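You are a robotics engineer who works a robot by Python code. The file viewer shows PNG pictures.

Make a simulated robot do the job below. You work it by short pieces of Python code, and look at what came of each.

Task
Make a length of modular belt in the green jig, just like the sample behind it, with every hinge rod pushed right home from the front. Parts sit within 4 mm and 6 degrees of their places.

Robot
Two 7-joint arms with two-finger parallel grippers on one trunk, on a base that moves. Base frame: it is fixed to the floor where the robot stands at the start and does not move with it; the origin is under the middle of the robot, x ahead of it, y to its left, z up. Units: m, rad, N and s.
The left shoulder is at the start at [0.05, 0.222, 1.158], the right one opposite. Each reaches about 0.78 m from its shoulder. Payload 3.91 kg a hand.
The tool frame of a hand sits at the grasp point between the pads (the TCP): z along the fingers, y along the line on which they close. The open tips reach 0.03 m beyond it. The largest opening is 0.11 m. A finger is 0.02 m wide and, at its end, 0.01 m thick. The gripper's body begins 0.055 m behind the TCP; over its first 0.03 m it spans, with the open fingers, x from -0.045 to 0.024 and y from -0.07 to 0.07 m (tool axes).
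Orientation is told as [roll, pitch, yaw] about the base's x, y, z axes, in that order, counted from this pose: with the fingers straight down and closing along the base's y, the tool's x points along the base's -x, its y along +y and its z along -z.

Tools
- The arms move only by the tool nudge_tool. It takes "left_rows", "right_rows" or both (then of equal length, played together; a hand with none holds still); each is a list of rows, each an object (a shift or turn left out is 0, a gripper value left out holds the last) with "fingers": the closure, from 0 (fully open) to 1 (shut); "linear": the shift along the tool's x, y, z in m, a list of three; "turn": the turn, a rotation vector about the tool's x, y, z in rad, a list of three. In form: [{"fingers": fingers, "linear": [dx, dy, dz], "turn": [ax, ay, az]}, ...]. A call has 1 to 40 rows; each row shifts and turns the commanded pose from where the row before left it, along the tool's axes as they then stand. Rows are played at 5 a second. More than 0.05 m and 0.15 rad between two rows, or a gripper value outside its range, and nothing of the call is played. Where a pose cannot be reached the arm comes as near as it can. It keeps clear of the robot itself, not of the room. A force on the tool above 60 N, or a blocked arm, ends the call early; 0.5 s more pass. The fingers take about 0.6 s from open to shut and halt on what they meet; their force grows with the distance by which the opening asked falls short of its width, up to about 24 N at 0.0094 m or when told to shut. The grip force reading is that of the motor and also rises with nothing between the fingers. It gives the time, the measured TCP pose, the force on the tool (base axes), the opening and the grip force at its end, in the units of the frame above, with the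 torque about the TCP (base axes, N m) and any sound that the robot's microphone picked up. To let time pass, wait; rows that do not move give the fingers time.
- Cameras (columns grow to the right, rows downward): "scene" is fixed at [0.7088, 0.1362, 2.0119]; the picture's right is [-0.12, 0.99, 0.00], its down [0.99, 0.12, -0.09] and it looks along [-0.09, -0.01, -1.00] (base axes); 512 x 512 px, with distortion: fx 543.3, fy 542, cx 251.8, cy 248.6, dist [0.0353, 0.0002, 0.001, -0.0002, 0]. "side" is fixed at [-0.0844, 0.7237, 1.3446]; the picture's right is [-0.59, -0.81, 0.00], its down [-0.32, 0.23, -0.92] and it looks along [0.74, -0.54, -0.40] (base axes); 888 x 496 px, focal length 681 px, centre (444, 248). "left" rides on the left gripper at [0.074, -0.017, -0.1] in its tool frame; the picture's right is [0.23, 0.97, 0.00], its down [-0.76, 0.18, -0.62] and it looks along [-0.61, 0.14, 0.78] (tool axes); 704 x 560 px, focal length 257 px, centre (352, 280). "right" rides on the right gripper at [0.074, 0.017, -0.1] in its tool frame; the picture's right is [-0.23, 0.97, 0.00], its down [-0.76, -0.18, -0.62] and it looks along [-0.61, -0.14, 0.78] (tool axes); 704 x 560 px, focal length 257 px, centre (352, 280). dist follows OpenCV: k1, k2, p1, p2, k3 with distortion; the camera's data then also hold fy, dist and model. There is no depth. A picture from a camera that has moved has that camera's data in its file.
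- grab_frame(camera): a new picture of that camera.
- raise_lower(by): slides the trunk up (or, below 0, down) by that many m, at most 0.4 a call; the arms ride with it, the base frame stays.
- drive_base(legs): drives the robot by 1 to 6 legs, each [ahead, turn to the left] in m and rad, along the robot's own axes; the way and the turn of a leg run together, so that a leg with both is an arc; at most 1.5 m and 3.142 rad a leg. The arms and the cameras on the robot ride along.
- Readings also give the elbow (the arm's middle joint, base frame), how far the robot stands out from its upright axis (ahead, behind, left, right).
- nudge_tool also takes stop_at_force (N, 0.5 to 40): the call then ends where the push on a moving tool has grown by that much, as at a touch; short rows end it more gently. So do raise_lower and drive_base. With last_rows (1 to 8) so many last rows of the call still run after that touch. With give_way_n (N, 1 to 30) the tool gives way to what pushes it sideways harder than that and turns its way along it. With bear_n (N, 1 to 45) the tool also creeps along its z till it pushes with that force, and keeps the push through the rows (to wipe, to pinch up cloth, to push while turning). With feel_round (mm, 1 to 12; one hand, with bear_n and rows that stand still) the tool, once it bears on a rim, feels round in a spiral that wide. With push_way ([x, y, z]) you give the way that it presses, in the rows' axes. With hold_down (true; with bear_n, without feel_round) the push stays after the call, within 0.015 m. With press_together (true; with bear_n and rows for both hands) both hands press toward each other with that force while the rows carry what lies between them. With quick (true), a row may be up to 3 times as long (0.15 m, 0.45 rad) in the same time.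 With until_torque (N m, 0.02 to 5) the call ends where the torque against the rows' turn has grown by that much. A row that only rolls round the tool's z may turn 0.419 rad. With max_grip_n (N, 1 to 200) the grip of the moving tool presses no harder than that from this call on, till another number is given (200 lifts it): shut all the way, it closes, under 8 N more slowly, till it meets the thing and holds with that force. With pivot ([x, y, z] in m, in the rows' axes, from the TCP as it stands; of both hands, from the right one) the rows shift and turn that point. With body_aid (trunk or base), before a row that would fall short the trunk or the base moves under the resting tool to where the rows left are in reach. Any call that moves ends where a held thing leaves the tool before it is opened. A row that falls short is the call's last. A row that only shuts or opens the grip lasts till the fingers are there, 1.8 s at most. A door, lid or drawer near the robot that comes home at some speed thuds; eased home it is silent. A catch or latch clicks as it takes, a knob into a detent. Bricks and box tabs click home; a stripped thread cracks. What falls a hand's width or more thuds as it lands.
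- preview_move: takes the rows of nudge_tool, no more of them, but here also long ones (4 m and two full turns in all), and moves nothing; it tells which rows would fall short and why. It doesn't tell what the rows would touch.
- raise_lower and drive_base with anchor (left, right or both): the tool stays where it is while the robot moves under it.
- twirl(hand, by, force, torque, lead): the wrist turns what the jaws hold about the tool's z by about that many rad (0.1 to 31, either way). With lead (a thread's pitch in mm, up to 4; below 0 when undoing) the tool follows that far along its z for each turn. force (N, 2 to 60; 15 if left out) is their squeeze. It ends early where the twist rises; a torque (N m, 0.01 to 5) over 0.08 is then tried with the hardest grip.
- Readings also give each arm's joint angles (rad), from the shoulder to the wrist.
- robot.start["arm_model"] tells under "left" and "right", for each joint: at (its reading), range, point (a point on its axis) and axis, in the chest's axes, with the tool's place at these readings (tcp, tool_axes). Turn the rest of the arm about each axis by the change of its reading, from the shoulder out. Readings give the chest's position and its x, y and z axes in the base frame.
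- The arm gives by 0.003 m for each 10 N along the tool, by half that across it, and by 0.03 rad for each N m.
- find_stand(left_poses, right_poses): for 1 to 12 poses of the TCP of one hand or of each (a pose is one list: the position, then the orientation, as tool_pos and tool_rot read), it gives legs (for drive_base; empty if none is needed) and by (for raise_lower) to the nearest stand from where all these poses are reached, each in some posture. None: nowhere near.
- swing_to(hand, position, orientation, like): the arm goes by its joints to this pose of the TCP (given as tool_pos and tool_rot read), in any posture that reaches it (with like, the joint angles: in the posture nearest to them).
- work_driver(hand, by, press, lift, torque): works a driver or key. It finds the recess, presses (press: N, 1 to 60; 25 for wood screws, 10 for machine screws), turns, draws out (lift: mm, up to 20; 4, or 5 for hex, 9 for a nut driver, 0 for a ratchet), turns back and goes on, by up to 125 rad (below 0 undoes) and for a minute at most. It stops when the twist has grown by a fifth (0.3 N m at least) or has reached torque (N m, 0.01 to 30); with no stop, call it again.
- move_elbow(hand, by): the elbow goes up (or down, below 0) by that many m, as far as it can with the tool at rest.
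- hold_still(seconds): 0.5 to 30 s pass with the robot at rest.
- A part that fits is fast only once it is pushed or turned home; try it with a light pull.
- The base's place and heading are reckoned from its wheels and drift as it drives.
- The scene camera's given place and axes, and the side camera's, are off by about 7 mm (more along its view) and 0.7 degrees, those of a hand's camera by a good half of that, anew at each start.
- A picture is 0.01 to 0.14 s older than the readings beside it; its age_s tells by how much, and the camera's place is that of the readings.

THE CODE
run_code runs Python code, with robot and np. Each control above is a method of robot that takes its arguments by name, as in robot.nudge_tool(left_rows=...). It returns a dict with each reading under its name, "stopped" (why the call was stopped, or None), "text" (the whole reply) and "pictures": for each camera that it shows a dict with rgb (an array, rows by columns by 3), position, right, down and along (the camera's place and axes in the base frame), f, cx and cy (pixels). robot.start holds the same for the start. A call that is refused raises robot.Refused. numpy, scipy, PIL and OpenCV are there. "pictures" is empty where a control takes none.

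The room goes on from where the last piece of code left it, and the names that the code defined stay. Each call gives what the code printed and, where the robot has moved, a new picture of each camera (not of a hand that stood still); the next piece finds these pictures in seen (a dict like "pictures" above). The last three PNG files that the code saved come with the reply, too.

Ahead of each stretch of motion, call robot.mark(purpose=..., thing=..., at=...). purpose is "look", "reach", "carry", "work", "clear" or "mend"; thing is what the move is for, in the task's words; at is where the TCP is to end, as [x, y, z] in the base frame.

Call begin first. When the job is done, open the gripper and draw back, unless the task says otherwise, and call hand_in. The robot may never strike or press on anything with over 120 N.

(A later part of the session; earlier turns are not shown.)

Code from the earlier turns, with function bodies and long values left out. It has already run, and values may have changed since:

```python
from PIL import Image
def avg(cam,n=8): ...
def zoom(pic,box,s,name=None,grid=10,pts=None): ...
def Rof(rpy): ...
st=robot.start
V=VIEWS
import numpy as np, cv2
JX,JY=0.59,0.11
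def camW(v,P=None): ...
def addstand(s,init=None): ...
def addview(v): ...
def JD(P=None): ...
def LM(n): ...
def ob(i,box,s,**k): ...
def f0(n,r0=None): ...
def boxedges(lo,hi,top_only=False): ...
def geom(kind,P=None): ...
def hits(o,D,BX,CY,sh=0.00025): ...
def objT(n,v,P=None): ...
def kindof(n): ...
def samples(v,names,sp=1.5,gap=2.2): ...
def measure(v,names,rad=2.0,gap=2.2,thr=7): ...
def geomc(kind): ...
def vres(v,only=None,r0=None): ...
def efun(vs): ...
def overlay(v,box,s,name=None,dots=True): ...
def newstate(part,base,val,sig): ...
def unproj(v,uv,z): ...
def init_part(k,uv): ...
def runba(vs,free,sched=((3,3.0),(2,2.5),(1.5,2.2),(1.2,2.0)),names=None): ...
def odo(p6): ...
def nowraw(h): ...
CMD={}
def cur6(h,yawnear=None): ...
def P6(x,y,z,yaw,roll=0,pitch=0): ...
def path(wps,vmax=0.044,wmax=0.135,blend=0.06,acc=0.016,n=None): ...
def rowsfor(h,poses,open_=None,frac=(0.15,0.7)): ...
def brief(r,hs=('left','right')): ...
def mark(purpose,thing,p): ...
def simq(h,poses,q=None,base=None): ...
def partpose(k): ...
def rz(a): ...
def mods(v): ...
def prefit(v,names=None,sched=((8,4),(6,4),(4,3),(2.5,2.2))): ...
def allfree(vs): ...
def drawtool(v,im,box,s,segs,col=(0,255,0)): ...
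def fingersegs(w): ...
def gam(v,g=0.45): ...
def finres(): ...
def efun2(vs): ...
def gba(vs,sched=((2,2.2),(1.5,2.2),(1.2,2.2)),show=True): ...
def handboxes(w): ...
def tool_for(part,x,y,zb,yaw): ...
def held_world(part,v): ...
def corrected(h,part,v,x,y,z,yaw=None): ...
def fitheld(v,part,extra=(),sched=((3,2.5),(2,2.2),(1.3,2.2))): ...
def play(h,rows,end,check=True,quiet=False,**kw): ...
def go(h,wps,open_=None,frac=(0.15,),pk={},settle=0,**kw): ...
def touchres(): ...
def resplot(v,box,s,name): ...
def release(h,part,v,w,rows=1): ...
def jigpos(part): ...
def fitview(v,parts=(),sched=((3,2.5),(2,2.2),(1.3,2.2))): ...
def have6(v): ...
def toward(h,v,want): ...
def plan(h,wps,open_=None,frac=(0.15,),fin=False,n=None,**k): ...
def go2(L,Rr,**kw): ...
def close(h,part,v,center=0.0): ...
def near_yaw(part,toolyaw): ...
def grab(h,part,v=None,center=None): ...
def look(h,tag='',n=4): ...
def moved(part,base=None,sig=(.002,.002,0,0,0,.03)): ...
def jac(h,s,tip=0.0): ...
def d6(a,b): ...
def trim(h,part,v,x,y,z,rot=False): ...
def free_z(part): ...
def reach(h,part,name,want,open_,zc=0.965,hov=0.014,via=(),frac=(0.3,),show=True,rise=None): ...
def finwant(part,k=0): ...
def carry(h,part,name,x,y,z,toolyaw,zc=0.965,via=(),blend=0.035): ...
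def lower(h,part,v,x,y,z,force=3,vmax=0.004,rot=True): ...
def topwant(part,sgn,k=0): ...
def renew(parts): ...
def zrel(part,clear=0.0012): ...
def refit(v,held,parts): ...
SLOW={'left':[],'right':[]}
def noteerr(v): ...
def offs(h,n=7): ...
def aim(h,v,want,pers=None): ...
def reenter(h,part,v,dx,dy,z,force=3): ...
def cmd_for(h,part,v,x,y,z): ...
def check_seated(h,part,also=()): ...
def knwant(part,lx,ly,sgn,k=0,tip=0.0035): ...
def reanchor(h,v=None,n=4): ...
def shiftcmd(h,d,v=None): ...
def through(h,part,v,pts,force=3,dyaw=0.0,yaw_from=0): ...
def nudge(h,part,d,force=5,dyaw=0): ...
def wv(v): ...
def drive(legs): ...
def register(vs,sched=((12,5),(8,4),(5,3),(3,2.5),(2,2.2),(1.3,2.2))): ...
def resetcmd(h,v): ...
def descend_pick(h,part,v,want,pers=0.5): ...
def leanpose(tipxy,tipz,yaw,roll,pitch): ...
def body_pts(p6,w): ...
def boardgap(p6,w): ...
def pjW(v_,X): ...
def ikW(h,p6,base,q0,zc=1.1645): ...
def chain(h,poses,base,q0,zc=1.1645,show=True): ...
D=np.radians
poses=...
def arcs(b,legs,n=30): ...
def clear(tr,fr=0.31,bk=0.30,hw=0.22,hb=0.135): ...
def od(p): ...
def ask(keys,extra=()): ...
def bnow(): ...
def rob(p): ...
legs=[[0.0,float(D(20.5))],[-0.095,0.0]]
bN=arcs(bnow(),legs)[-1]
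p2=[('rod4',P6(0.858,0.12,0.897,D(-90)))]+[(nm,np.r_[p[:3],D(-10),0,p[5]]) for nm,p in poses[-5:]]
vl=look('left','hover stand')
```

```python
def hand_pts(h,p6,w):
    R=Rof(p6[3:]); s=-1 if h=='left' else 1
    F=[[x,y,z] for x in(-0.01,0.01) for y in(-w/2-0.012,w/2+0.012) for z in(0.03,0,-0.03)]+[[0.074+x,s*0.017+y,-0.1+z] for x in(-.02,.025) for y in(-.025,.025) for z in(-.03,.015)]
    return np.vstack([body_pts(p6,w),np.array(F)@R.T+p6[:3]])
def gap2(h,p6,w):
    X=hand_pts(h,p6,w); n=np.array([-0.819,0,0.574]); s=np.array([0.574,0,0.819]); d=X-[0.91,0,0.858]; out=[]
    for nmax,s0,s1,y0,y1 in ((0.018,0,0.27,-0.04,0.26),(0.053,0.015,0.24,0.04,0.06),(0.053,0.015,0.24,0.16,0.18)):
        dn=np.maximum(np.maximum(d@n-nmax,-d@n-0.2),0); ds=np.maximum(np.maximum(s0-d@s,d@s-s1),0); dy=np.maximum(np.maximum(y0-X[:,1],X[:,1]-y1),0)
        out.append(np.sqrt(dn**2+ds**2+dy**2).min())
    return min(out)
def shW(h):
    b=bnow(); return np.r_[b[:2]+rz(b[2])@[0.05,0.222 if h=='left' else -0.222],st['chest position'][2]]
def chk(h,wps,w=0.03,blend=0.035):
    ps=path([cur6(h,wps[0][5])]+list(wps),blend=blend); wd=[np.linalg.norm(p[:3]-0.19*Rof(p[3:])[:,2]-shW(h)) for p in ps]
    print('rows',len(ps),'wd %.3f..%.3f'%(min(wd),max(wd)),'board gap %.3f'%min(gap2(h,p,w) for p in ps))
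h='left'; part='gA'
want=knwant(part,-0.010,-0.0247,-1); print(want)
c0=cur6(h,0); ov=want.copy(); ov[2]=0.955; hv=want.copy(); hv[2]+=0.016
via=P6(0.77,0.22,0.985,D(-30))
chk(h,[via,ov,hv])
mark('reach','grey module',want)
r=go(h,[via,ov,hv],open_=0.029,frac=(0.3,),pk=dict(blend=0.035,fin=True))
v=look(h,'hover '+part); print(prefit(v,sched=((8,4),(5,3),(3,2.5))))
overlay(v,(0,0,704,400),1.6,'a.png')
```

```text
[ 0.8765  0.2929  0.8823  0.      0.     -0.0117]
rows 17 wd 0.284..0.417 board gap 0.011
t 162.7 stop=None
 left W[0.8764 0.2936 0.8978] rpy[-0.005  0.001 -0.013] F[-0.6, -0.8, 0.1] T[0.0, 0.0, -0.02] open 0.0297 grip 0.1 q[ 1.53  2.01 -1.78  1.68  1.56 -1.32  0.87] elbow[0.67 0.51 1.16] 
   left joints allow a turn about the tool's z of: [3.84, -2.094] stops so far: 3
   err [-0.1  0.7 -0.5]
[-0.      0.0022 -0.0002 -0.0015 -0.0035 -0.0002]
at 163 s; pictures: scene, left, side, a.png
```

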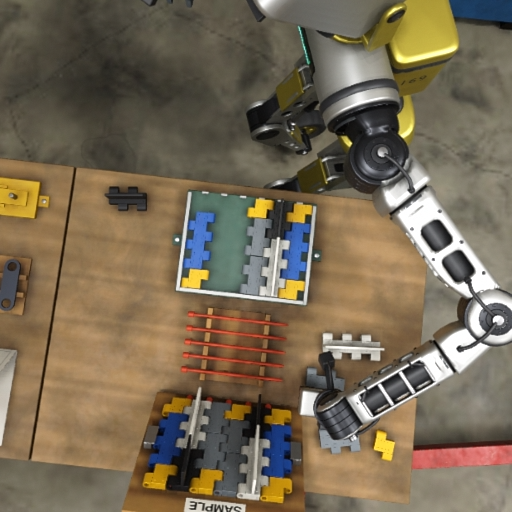

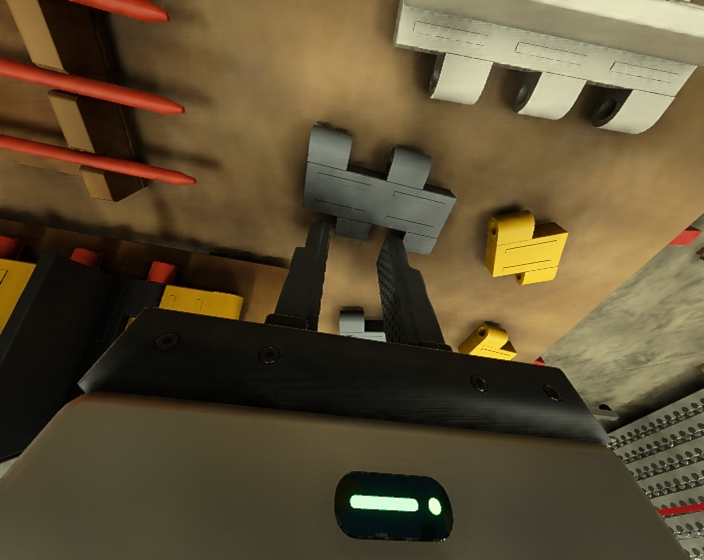

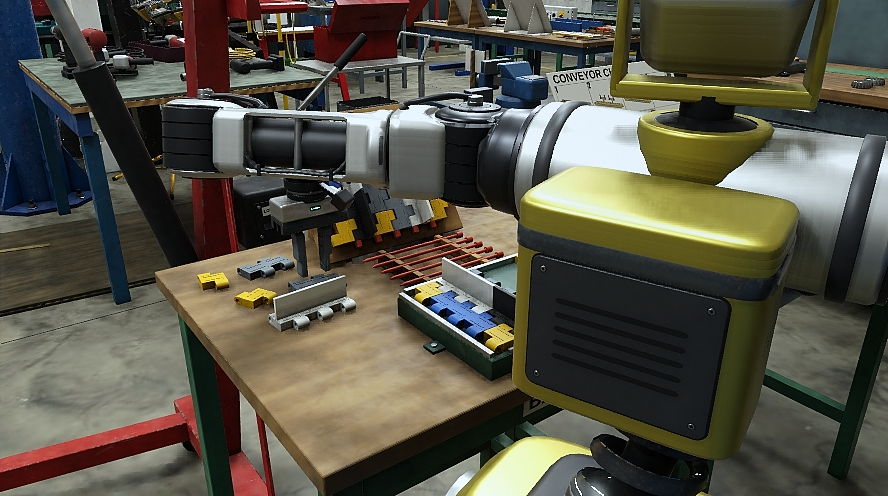

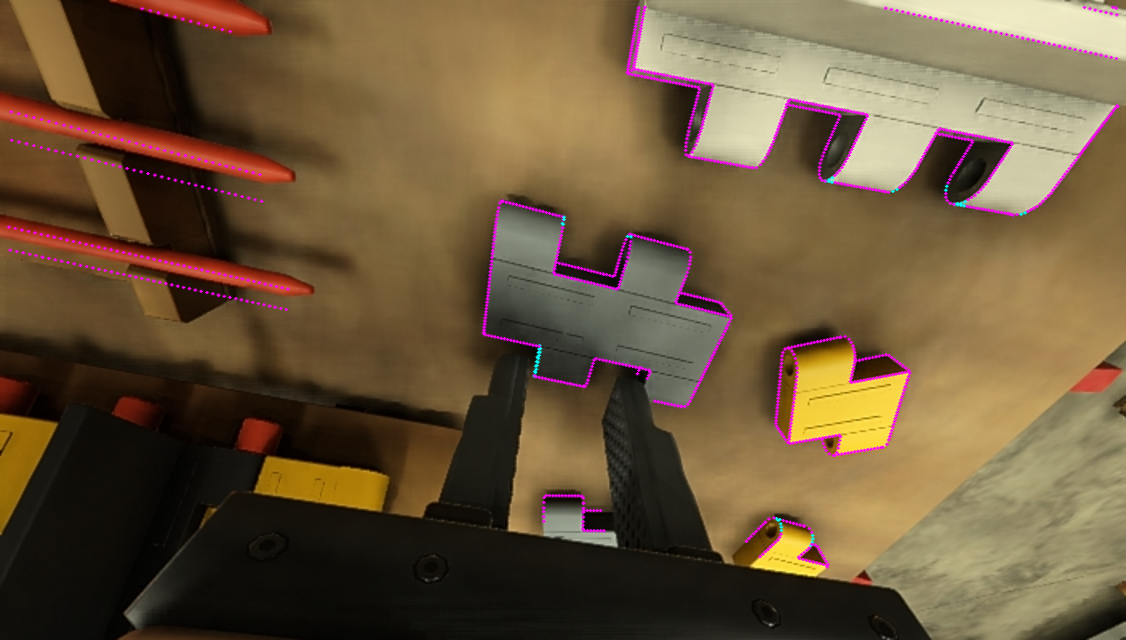

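```python
fitview(v,['gA','yC','wB','gB','yD']); print('e',(noteerr(v)*1000).round(1))
want=knwant(part,-0.010,-0.0247,-1); print(((want-have6(v))*1000).round(1))
v=descend_pick(h,part,v,want)
overlay(v,(220,80,520,320),3.5,'a.png')
```

```text
fit n 1421 mad 0.17 view [ 0.   0.  -0.3 -0.6 -2.7 -0. ]
   gA [261.82 190.96   0.     0.     0.    88.73] sd [0.5  0.5  0.   0.   0.   1.49] n 410
   yC [274.38 289.51   0.     0.     0.   -64.44] sd [0.51 0.5  0.   0.   0.   2.43] n 263
   wB [183.14 238.6    0.     0.     0.   -85.86] sd [0.5  0.51 0.   0.   0.   1.06] n 625
   gB [373.51 231.07   0.     0.     0.   -77.84] sd [ 0.67  0.58  0.    0.    0.   15.01] n 52
   yD [373.94 322.27   0.     0.     0.    82.36] sd [0.54 0.54 0.   0.   0.   7.88] n 71
e [-0.4  0.6 -0.2 -5.7 -1.5 -1.7]
[  0.2  -3.  -15.8   5.7   1.5  -8.7]
corr [  0.   -2.7 -15.9   2.9   0.8  -8.7]
t 164.1 stop=None
 left W[0.8748 0.2894 0.8823] rpy[ 0.004 -0.001 -0.02 ] F[0.7, -0.3, 0.4] T[0.03, 0.02, -0.01] open 0.0297 grip 0.0 q[ 1.52  1.99 -1.83  1.67  1.56 -1.26  0.88] elbow[0.67 0.5  1.16] 
   left joints allow a turn about the tool's z of: [3.84, -2.094] stops so far: 3
   err [-1.7 -0.8 -0.2]
fit n 1353 mad 0.18 view [ 0.  -0.2 -0.9 -1.2 -1.7 -1.1]
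   gA [261.81 190.97   0.     0.     0.    88.75] sd [0.04 0.04 0.   0.   0.   1.  ] n 443
tool-want [-1.4 -1.1 -0.9  2.1 -2.1 -0.1] e [-1.6 -0.8 -1.1 -0.8 -2.8 -1.8]
at 164 s; pictures: scene, left, side, a.png
```

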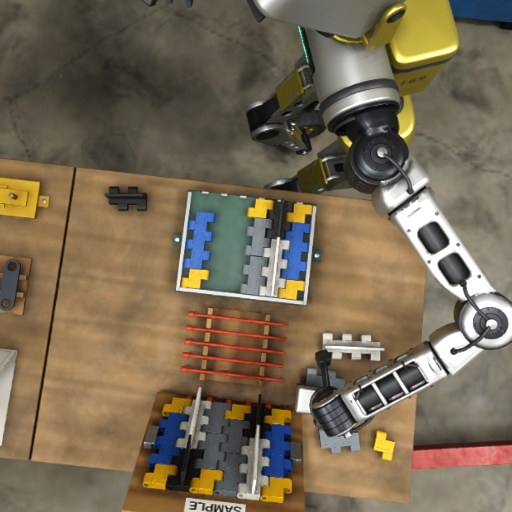

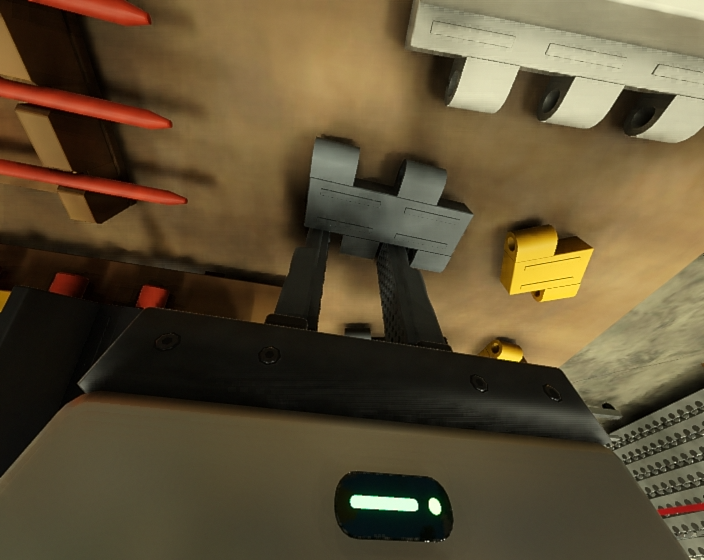

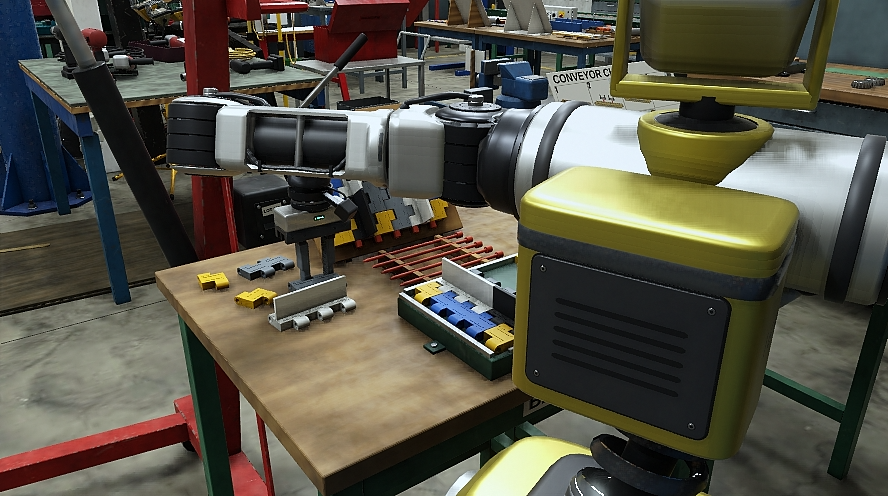

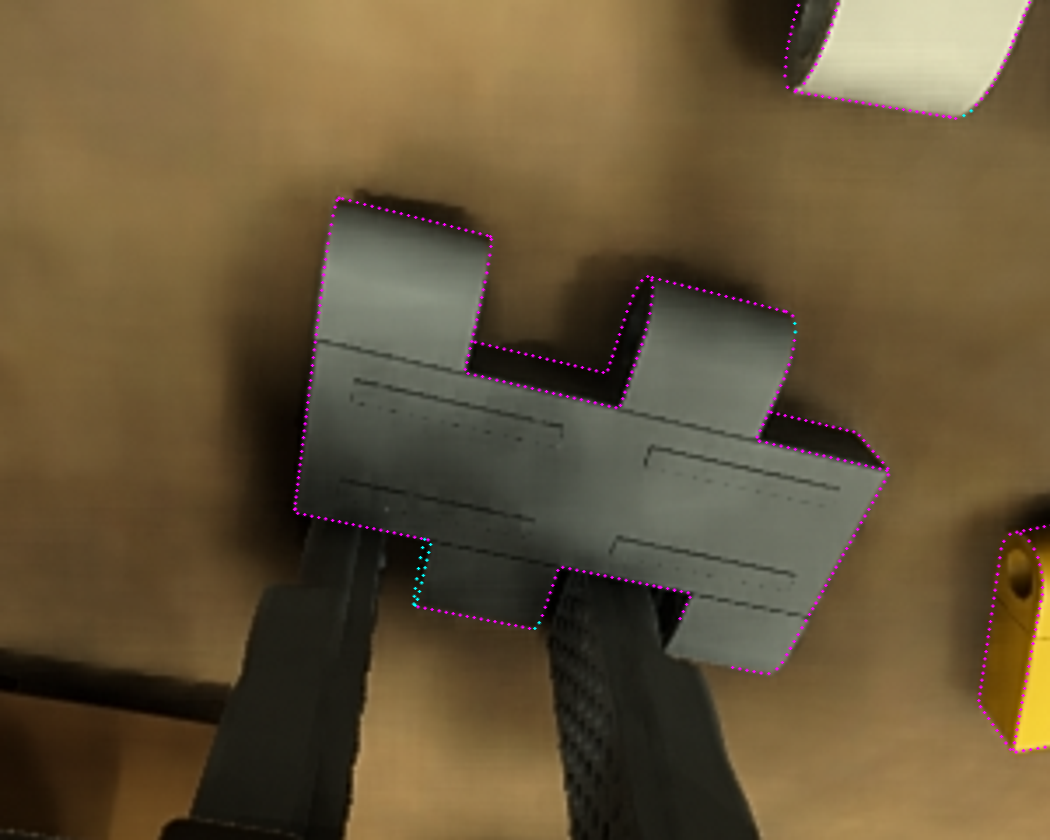

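```python
r=close(h,part,v,center=0.010); assert 0.016<r[h+'_opening']<0.021
v=carry(h,part,'grey module',-0.0607,-0.0225,0.018,-np.pi/2,zc=0.98,via=[P6(0.70,0.13,0.98,D(-50))])
refit(v,part,['yE','gC'])
overlay(v,(100,0,600,360),2.2,'a.png')
```

```text
t 164.7 stop=None
 left W[0.8748 0.2895 0.8822] rpy[ 0.004 -0.001 -0.02 ] F[-0.5, -0.1, -0.9] T[-0.02, 0.02, -0.04] open 0.0184 grip 24.5 q[ 1.52  1.99 -1.83  1.67  1.56 -1.26  0.88] elbow[0.67 0.5  1.16] 
   left joints allow a turn about the tool's z of: [3.84, -2.094] stops so far: 3
held [ -23.4   10.   -32.5    2.1    2.1 1570.8]
t 169.0 stop=None
 left W[0.5193 0.0635 0.9301] rpy[-0.004 -0.001 -1.568] F[0.1, -0.7, -0.7] T[-0.03, -0.02, 0.01] open 0.0187 grip 24.3 q[ 1.47  1.07 -1.62  2.41  1.43 -1.51  1.  ] elbow[0.75 0.25 1.14] 
   left joints allow a turn about the tool's z of: [4.014, -1.92] stops so far: 3
   err [-0.4 -1.   0.3]
fit n 2296 mad 0.21 view [ 0.   1.3 -0.7 -1.1 -3.4  0.8] held [ -23.3   10.3  -32.5    3.4    3.  1561.3] 
  at [-60.3 -22.3  18.4   1.1   3.7  -6.3]
  e [-0.3 -0.   0.1 -0.2  2.9  3.2]
fit n 2327 mad 0.20 view [ 0.   1.2 -0.6 -0.5 -2.7  1.5] held [ -23.3   10.3  -32.5    3.4    3.  1561.3] 
  at [-60.4 -22.4  18.5   1.6   4.4  -5.6]
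{'yE': [-80.75, 18.79, 0.27], 'gC': [-20.84, 20.6, -0.03]}
at 169 s; pictures: scene, left, side, a.png
```

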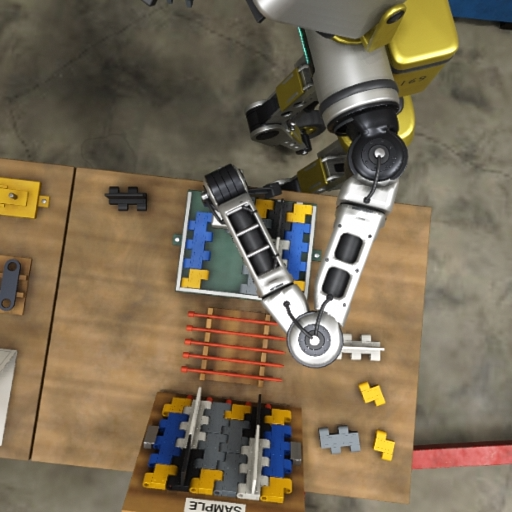

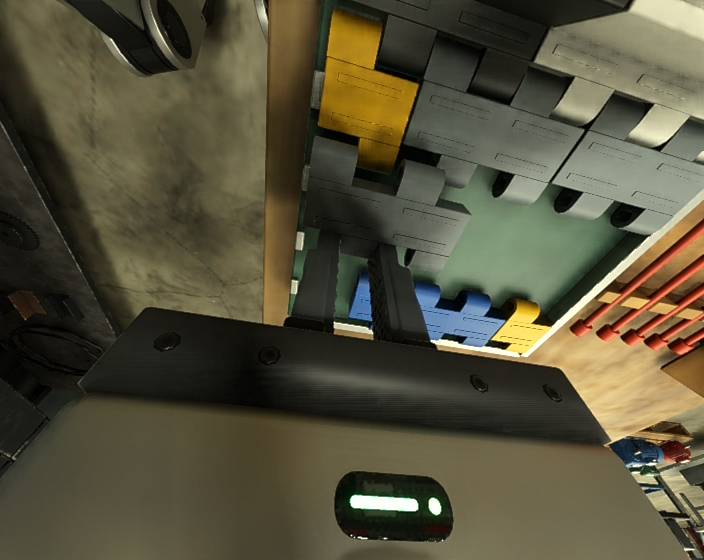

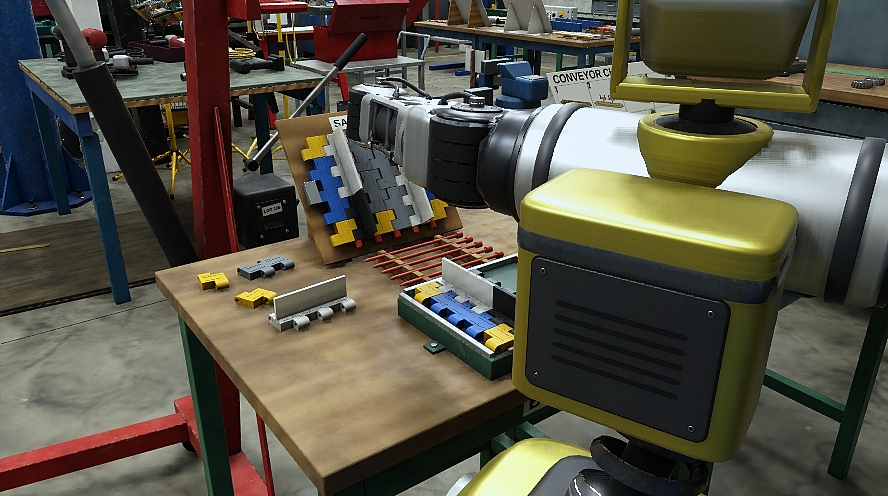

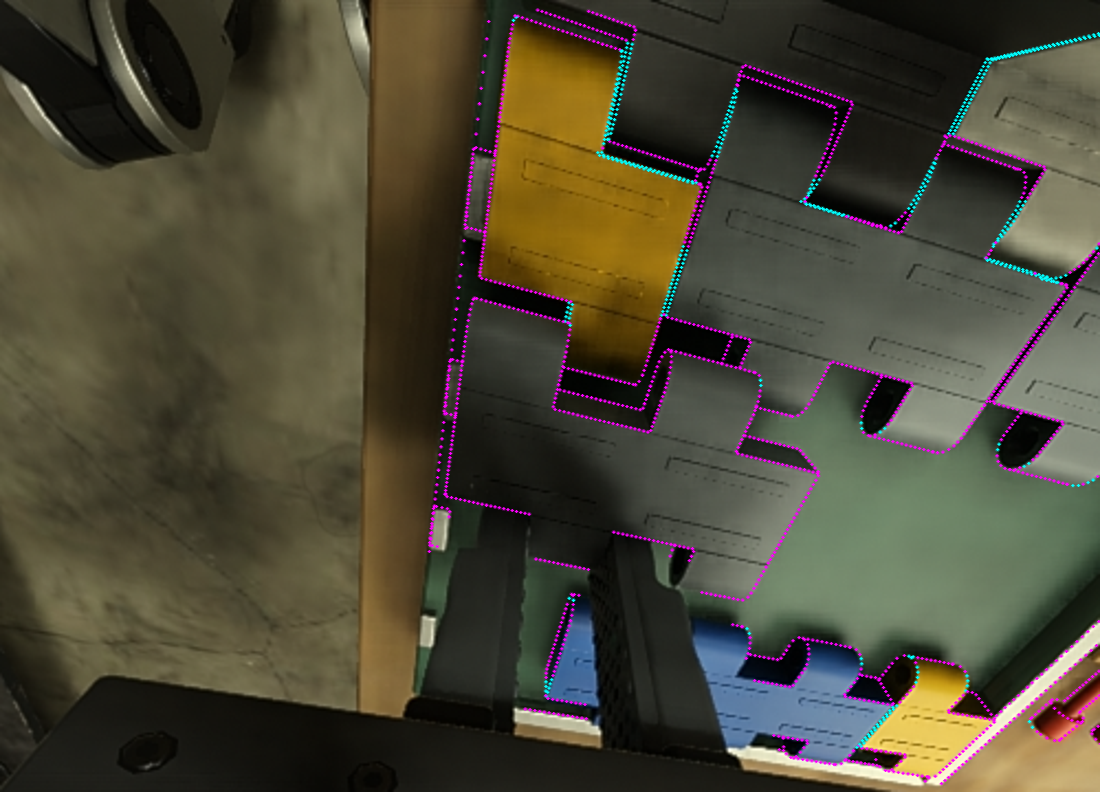

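```python
SLOW[h]=[(0,np.array([-0.1,0.8,-0.4,0,0,0])/1000)]*2
v=through(h,part,v,[(-60.7,-22.4,z) for z in (15.2,13.7,12.2,10,7)]+[(-60.4,-22.2,4),(-60.3,-21.3,1.8),(-60.3,-19.9,1.4),(-60.3,-19.2,1.3)],force=3,dyaw=0.005)
refit(v,part,['yE','gC'])
overlay(v,(200,0,520,280),3.3,'a.png')
```

```text
first step [-0.4 -1.  -2.8]
t 171.0 stop=None
 left W[0.5183 0.0663 0.9131] rpy[-0.004 -0.003 -1.568] F[-0.2, -0.8, 0.0] T[0.02, 0.0, 0.0] open 0.0187 grip 24.0 q[ 1.42  1.06 -1.65  2.41  1.37 -1.48  1.01] elbow[0.74 0.25 1.13] 
   left joints allow a turn about the tool's z of: [4.014, -1.92] stops so far: 3
   err [-1.5 -0.4 -0.1]
fit n 2103 mad 0.22 view [ 0.3  0.1 -0.9 -0.8 -0.8  3. ] held [ -23.3   10.2  -32.5    2.7    3.5 1561.3] 
  at [-61.  -20.6   0.9  -1.3   6.7  -4.3]
  e [-0.8 -0.5 -0.7 -1.9  5.4  0.2]
fit n 2141 mad 0.20 view [ 0.2  0.2 -0.9 -1.  -1.2  2.3] held [ -23.3   10.2  -32.5    2.7    3.7 1561.1] 
  at [-61.1 -20.5   0.9  -1.5   6.5  -5.2]
{'yE': [-80.79, 18.97, -0.03], 'gC': [-20.81, 20.56, -0.01]}
at 171 s; pictures: scene, left, side, a.png
```

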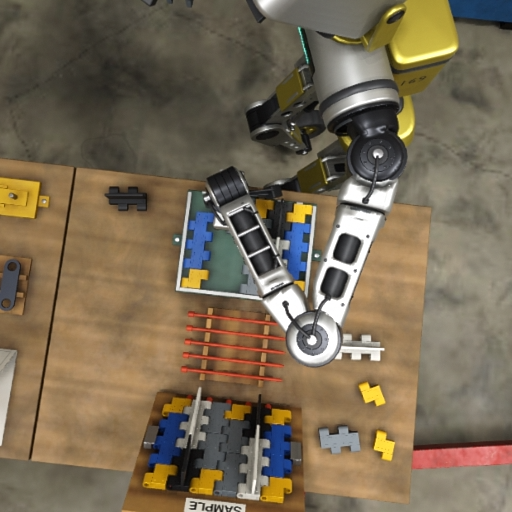

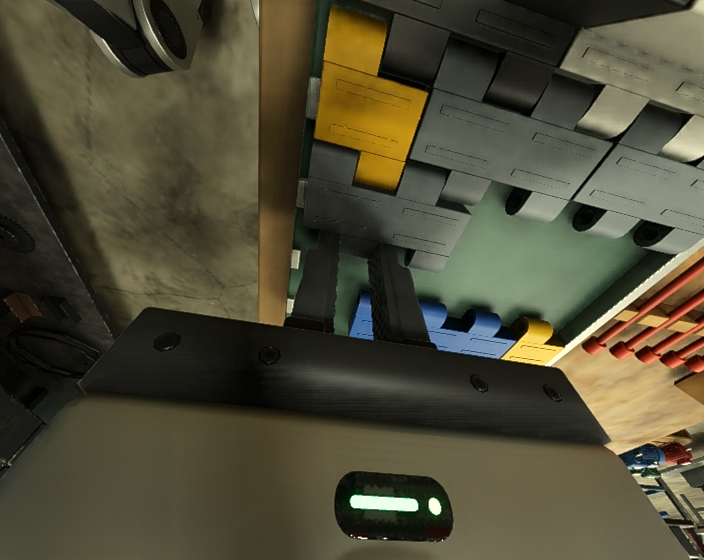

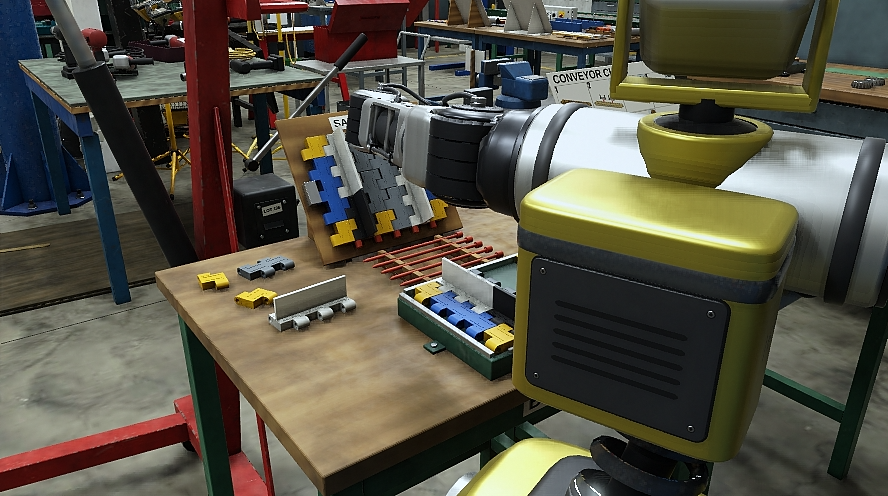

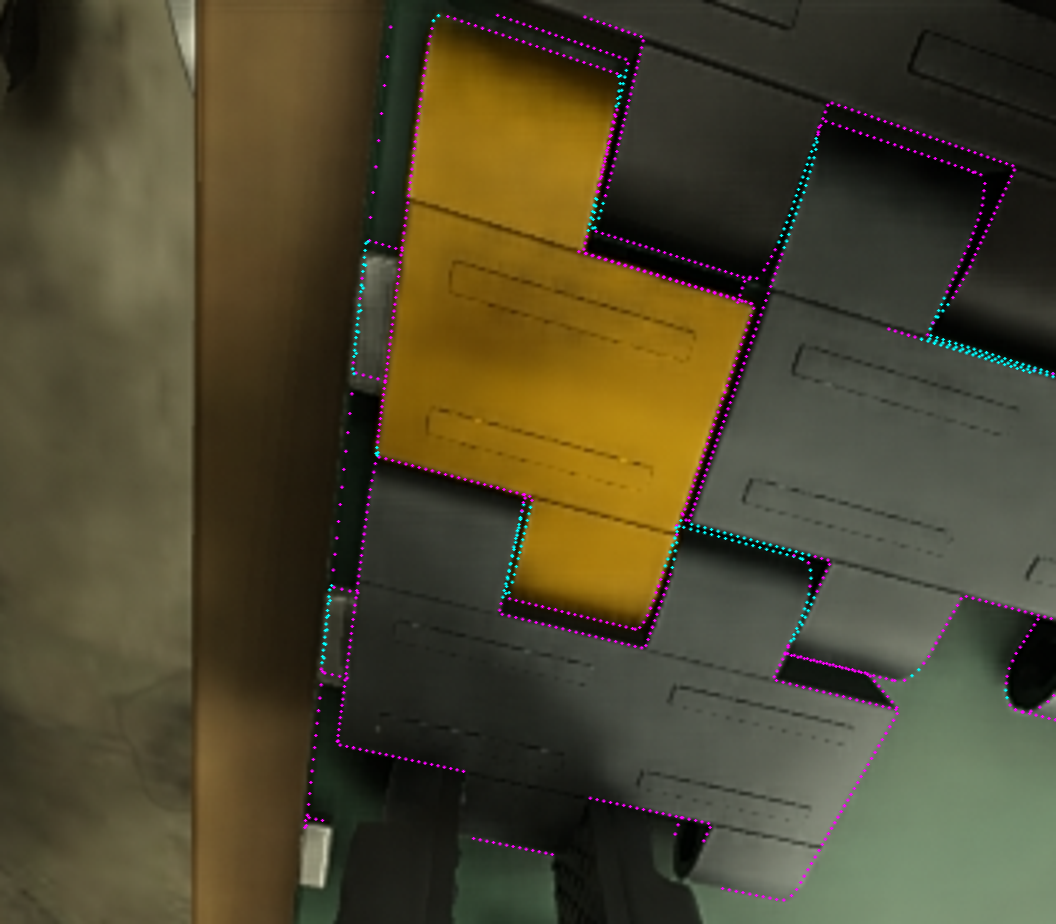

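```python
v=nudge(h,part,(0.8,1.5,0.2),force=5)
refit(v,part,['yE','gC','kL'])
```

```text
None [-0.7, 0.1, -0.1]
fit n 2022 mad 0.24 view [ 0.7 -0.8 -0.1 -0.6 -0.7  2.2] held [ -23.3   10.3  -32.5    3.1    3.  1562.8] 
  at [-60.1 -19.3   0.9  -0.8   6.7  -3.5]
  e [-0.7 -0.7 -0.9 -1.9  5.9 -0.4]
fit n 2156 mad 0.20 view [ 0.3 -0.8  0.   0.2 -1.4  2.7] held [ -23.3   10.3  -32.5    3.     3.  1562.8] 
  at [-60.4 -19.3   1.1  -0.2   6.   -3. ]
{'yE': [-81.1, 19.05, 0.41], 'gC': [-21.01, 20.58, -0.01], 'kL': [-60.95, 60.37, 0.06]}
at 172 s; pictures: scene, side
```

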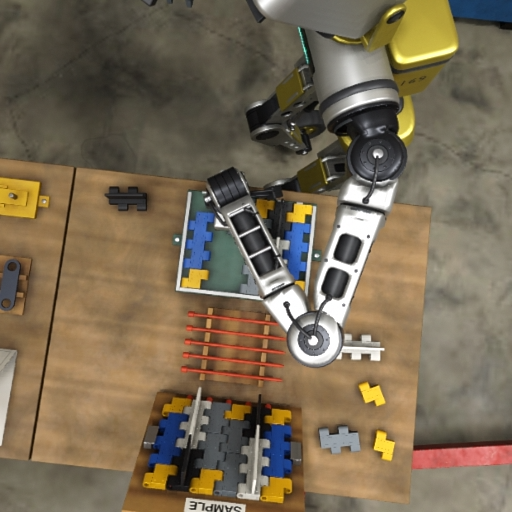

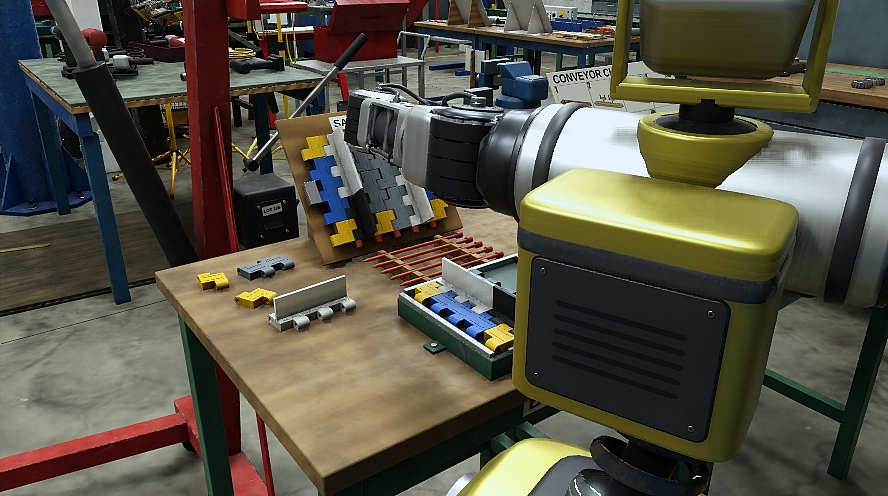

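```python
overlay(v,(260,0,520,280),3.6,'a.png')
g=lambda v_: (255*(v_['rgb']/255.)**0.6).astype(np.uint8)
Image.fromarray(np.hstack([zoom(g(V[v['i']-1]),(280,0,480,280),3.6,grid=20),zoom(g(v),(280,0,480,280),3.6,grid=20)])).save('b.png')
```

```text
at 172 s; pictures: a.png, b.png
```

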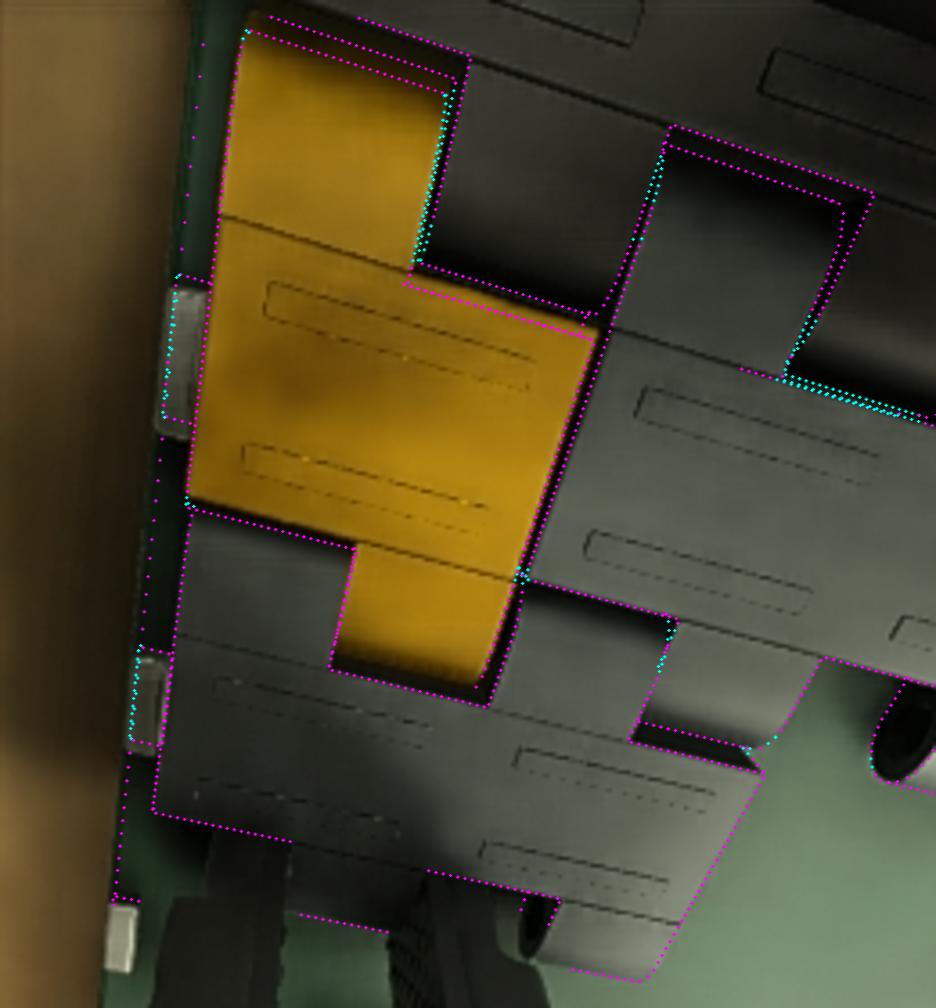

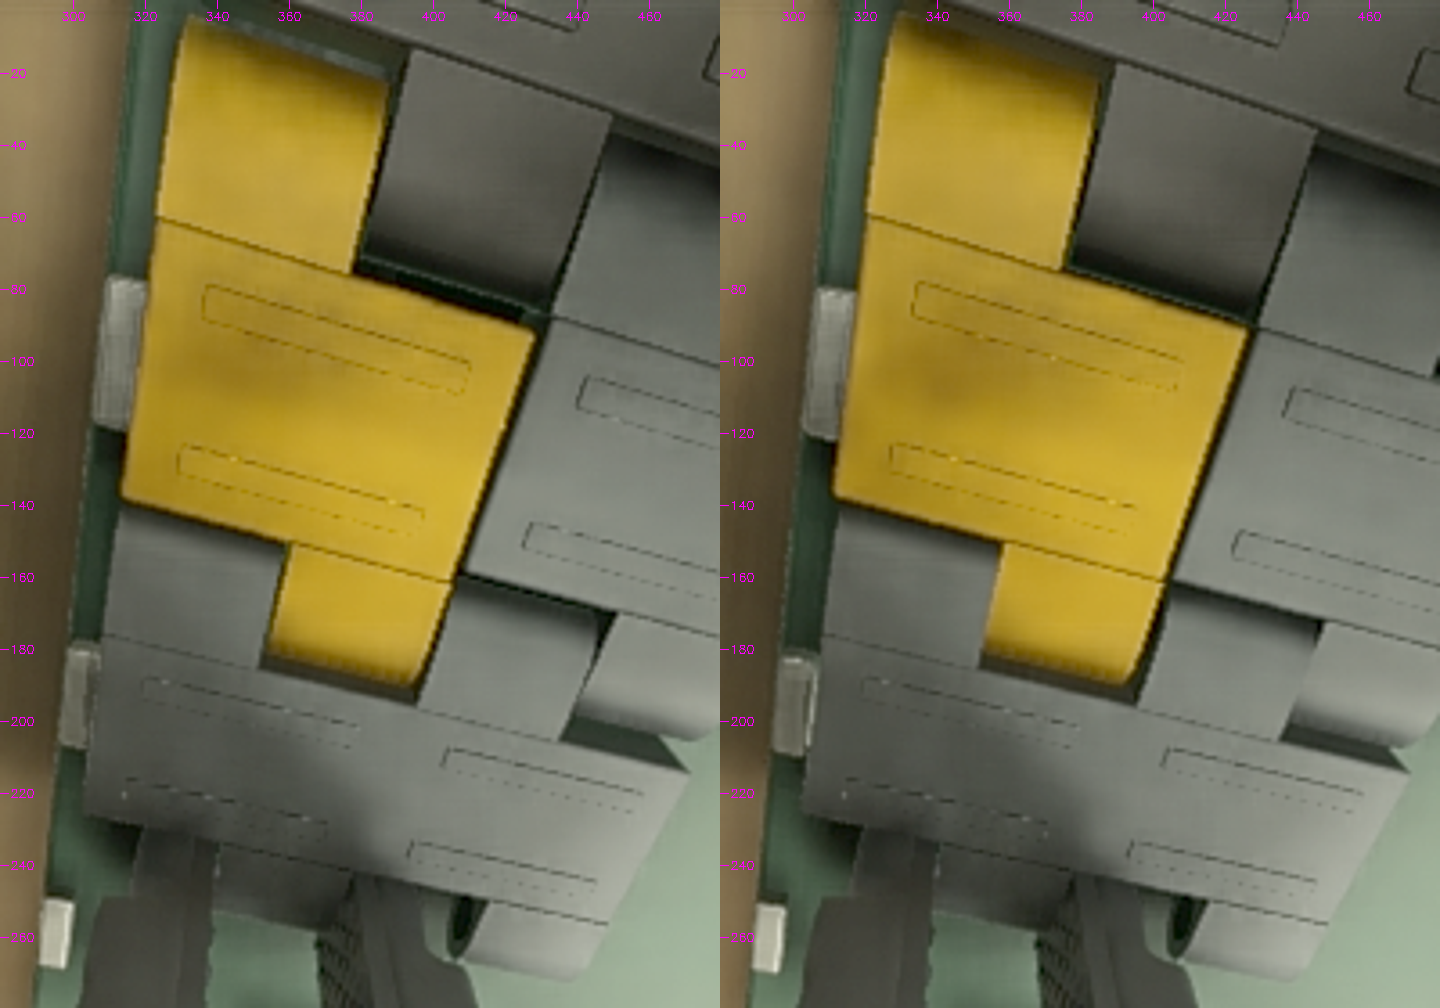

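```python
newstate('yE','j',[JX-0.0809,JY+0.0203,0,0,0,0.0],[.001,.001,0,0,0,.02])
mark('clear','grey module',cur6(h))
release(h,part,v,0.029)
v=check_seated(h,part,['yE','gC'])
overlay(v,(260,0,520,280),3.6,'a.png')
```

```text
t 172.1 stop=None
 left W[0.5194 0.0672 0.9123] rpy[ 0.002 -0.003 -1.568] F[-0.2, -0.4, -0.5] T[-0.06, -0.01, 0.0] open 0.0287 grip 0.1 q[ 1.42  1.07 -1.65  2.42  1.36 -1.49  1.01] elbow[0.74 0.25 1.13] 
   left joints allow a turn about the tool's z of: [4.014, -1.92] stops so far: 3
fit n 2247 mad 0.26 view [-0.2  0.9 -0.3  0.2 -2.2  3.5]
   gA [-60.36 -19.25   0.     0.     0.    -0.42] sd [0.03 0.04 0.   0.   0.   1.21] n 306
fit n 2225 mad 0.23 view [-0.3  1.  -0.  -0.4 -0.8  3.3]
   gA [-60.56 -19.18   0.12   0.16   0.63  -0.53] sd [0.07 0.09 0.15 4.08 3.41 1.62] n 288
fit n 2239 mad 0.20 view [-0.4  1.  -0.  -0.2 -1.2  3.1]
   gA [-60.46 -19.26   0.     0.     0.    -0.36] sd [0.04 0.04 0.   0.   0.   1.3 ] n 291
   yE [-81.09  20.43   0.     0.     0.     0.19] sd [0.03 0.03 0.   0.   0.   1.34] n 288
   gC [-20.99  20.59   0.     0.     0.     0.05] sd [0.03 0.02 0.   0.   0.   0.84] n 445
at 172 s; pictures: scene, left, side, a.png
```

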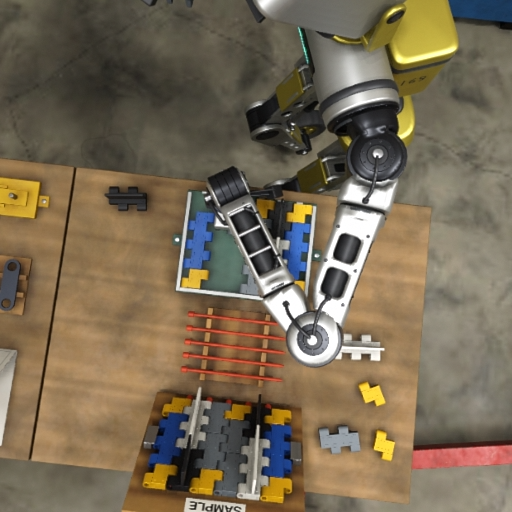

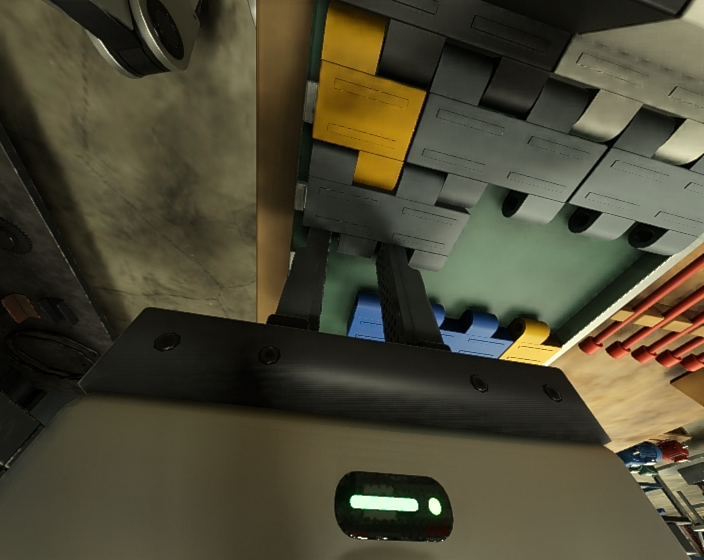

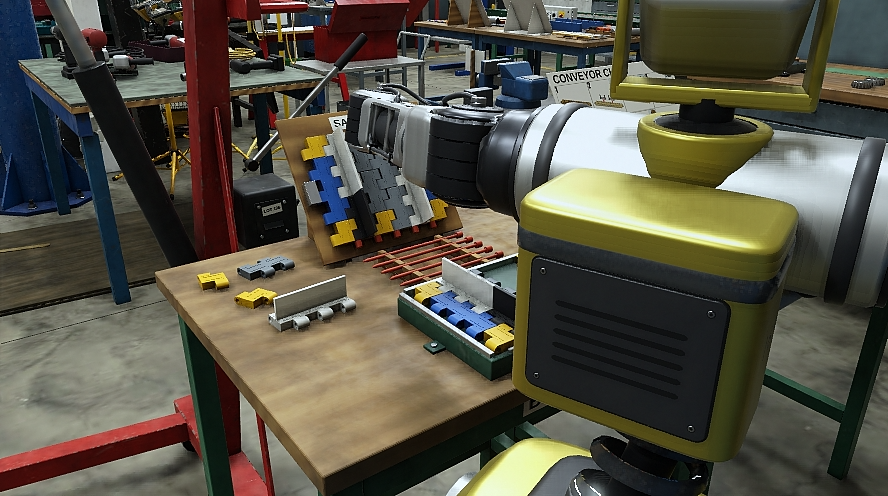

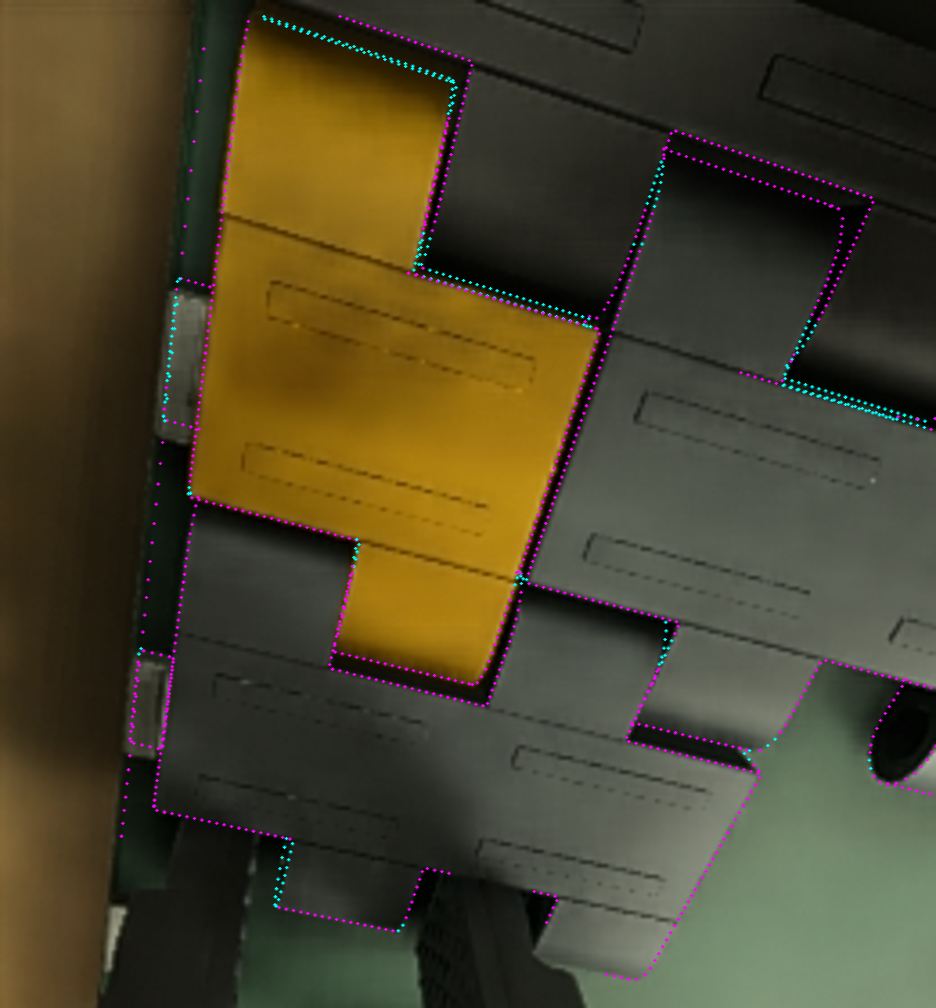

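```python
vh=[v_ for v_ in V if v_['tag']=='hover gA'][-1]
def onplane(v_,uv,p0,n):
    R,t=camW(v_); d=R@np.array([(uv[0]-352)/257,(uv[1]-280)/257,1]); return t+d*((np.array(p0)-t)@n)/(d@n)
nb=np.array([-0.819,0,0.574])
zoom(vh,(200,230,340,340),7,'a.png')
print([onplane(vh,uv,[0.91,0,0.858],nb).round(3) for uv in ((291,267),(278,305))])
a=avg('scene',4); sv=[v_ for v_ in V if v_['cam']=='scene'][-1]
part='gB'
for lx in (-0.010,0.030):
    w=knwant(part,lx,-0.0247,-1,k=1); print(w.round(3),gap2(h,w,0.029))
```

```text
[array([0.909, 0.257, 0.856]), array([0.924, 0.254, 0.878])]
[0.99  0.336 0.882 0.    0.    0.212] 0.010835467907850727
[0.981 0.376 0.882 0.    0.    0.212] 0.04993846127279733
at 172 s; pictures: a.png
```

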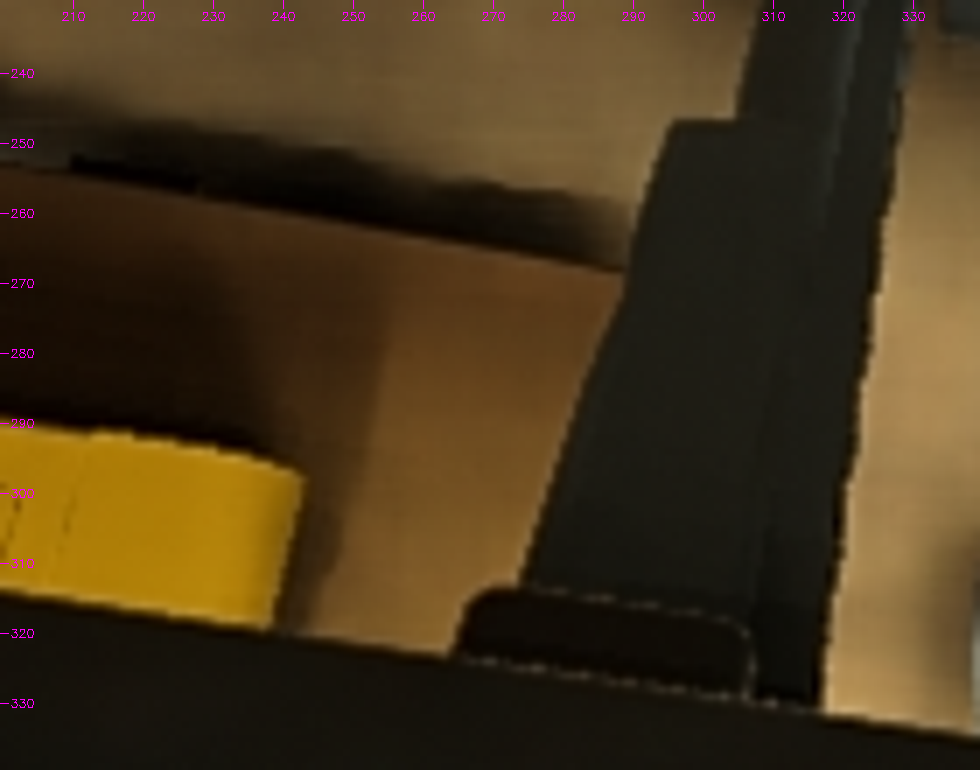

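```python
want=knwant(part,-0.010,-0.0247,-1,k=1)
c0=cur6(h,-1.5); up=c0.copy(); up[2]=0.978
via1=P6(0.69,0.14,0.98,D(-55)); via2=P6(0.87,0.335,0.975,D(0))
ov=want.copy(); ov[2]=0.95; ov[1]+=0.006; hv=want.copy(); hv[2]+=0.016
chk(h,[up,via1,via2,ov,hv])
ps=path([c0,up,via1,via2,ov,hv],blend=0.035); assert min(gap2(h,p,0.029) for p in ps)>0.009
mark('reach','grey module',want)
r=go(h,[up,via1,via2,ov,hv],pk=dict(blend=0.035,fin=True))
v=look(h,'hover '+part); print(prefit(v,sched=((8,4),(5,3),(3,2.5))))
fitview(v,['gB','yC','yD']); print('e',(noteerr(v)*1000).round(1))
overlay(v,(0,0,704,400),1.6,'a.png')
```

```text
rows 19 wd 0.236..0.530 board gap 0.011
t 176.8 stop=None
 left W[0.9889 0.3373 0.8992] rpy[ 0.001 -0.001  0.215] F[0.2, -0.3, -0.3] T[0.0, 0.03, 0.0] open 0.0287 grip 0.0 q[ 1.5   1.76 -1.81  1.    1.76 -1.31  0.65] elbow[0.71 0.45 1.15] 
   left joints allow a turn about the tool's z of: [3.665, -2.269] stops so far: 3
   err [-0.9  0.8  0.8]
[ 0.0003 -0.0004 -0.0006 -0.0044 -0.0016  0.    ]
fit n 935 mad 0.15 view [ 0.   0.  -0.7 -0.9 -0.6 -0. ]
   gB [373.18 231.53   0.     0.     0.   -78.11] sd [0.5  0.5  0.   0.   0.   1.48] n 422
   yC [274.01 290.18   0.     0.     0.   -64.19] sd [0.51 0.52 0.   0.   0.   2.03] n 299
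   yD [373.84 323.03   0.     0.     0.    82.61] sd [0.51 0.51 0.   0.   0.   2.99] n 214
e [-0.9  0.5 -0.4  0.  -1.5  2.9]
at 177 s; pictures: scene, left, side, a.png
```

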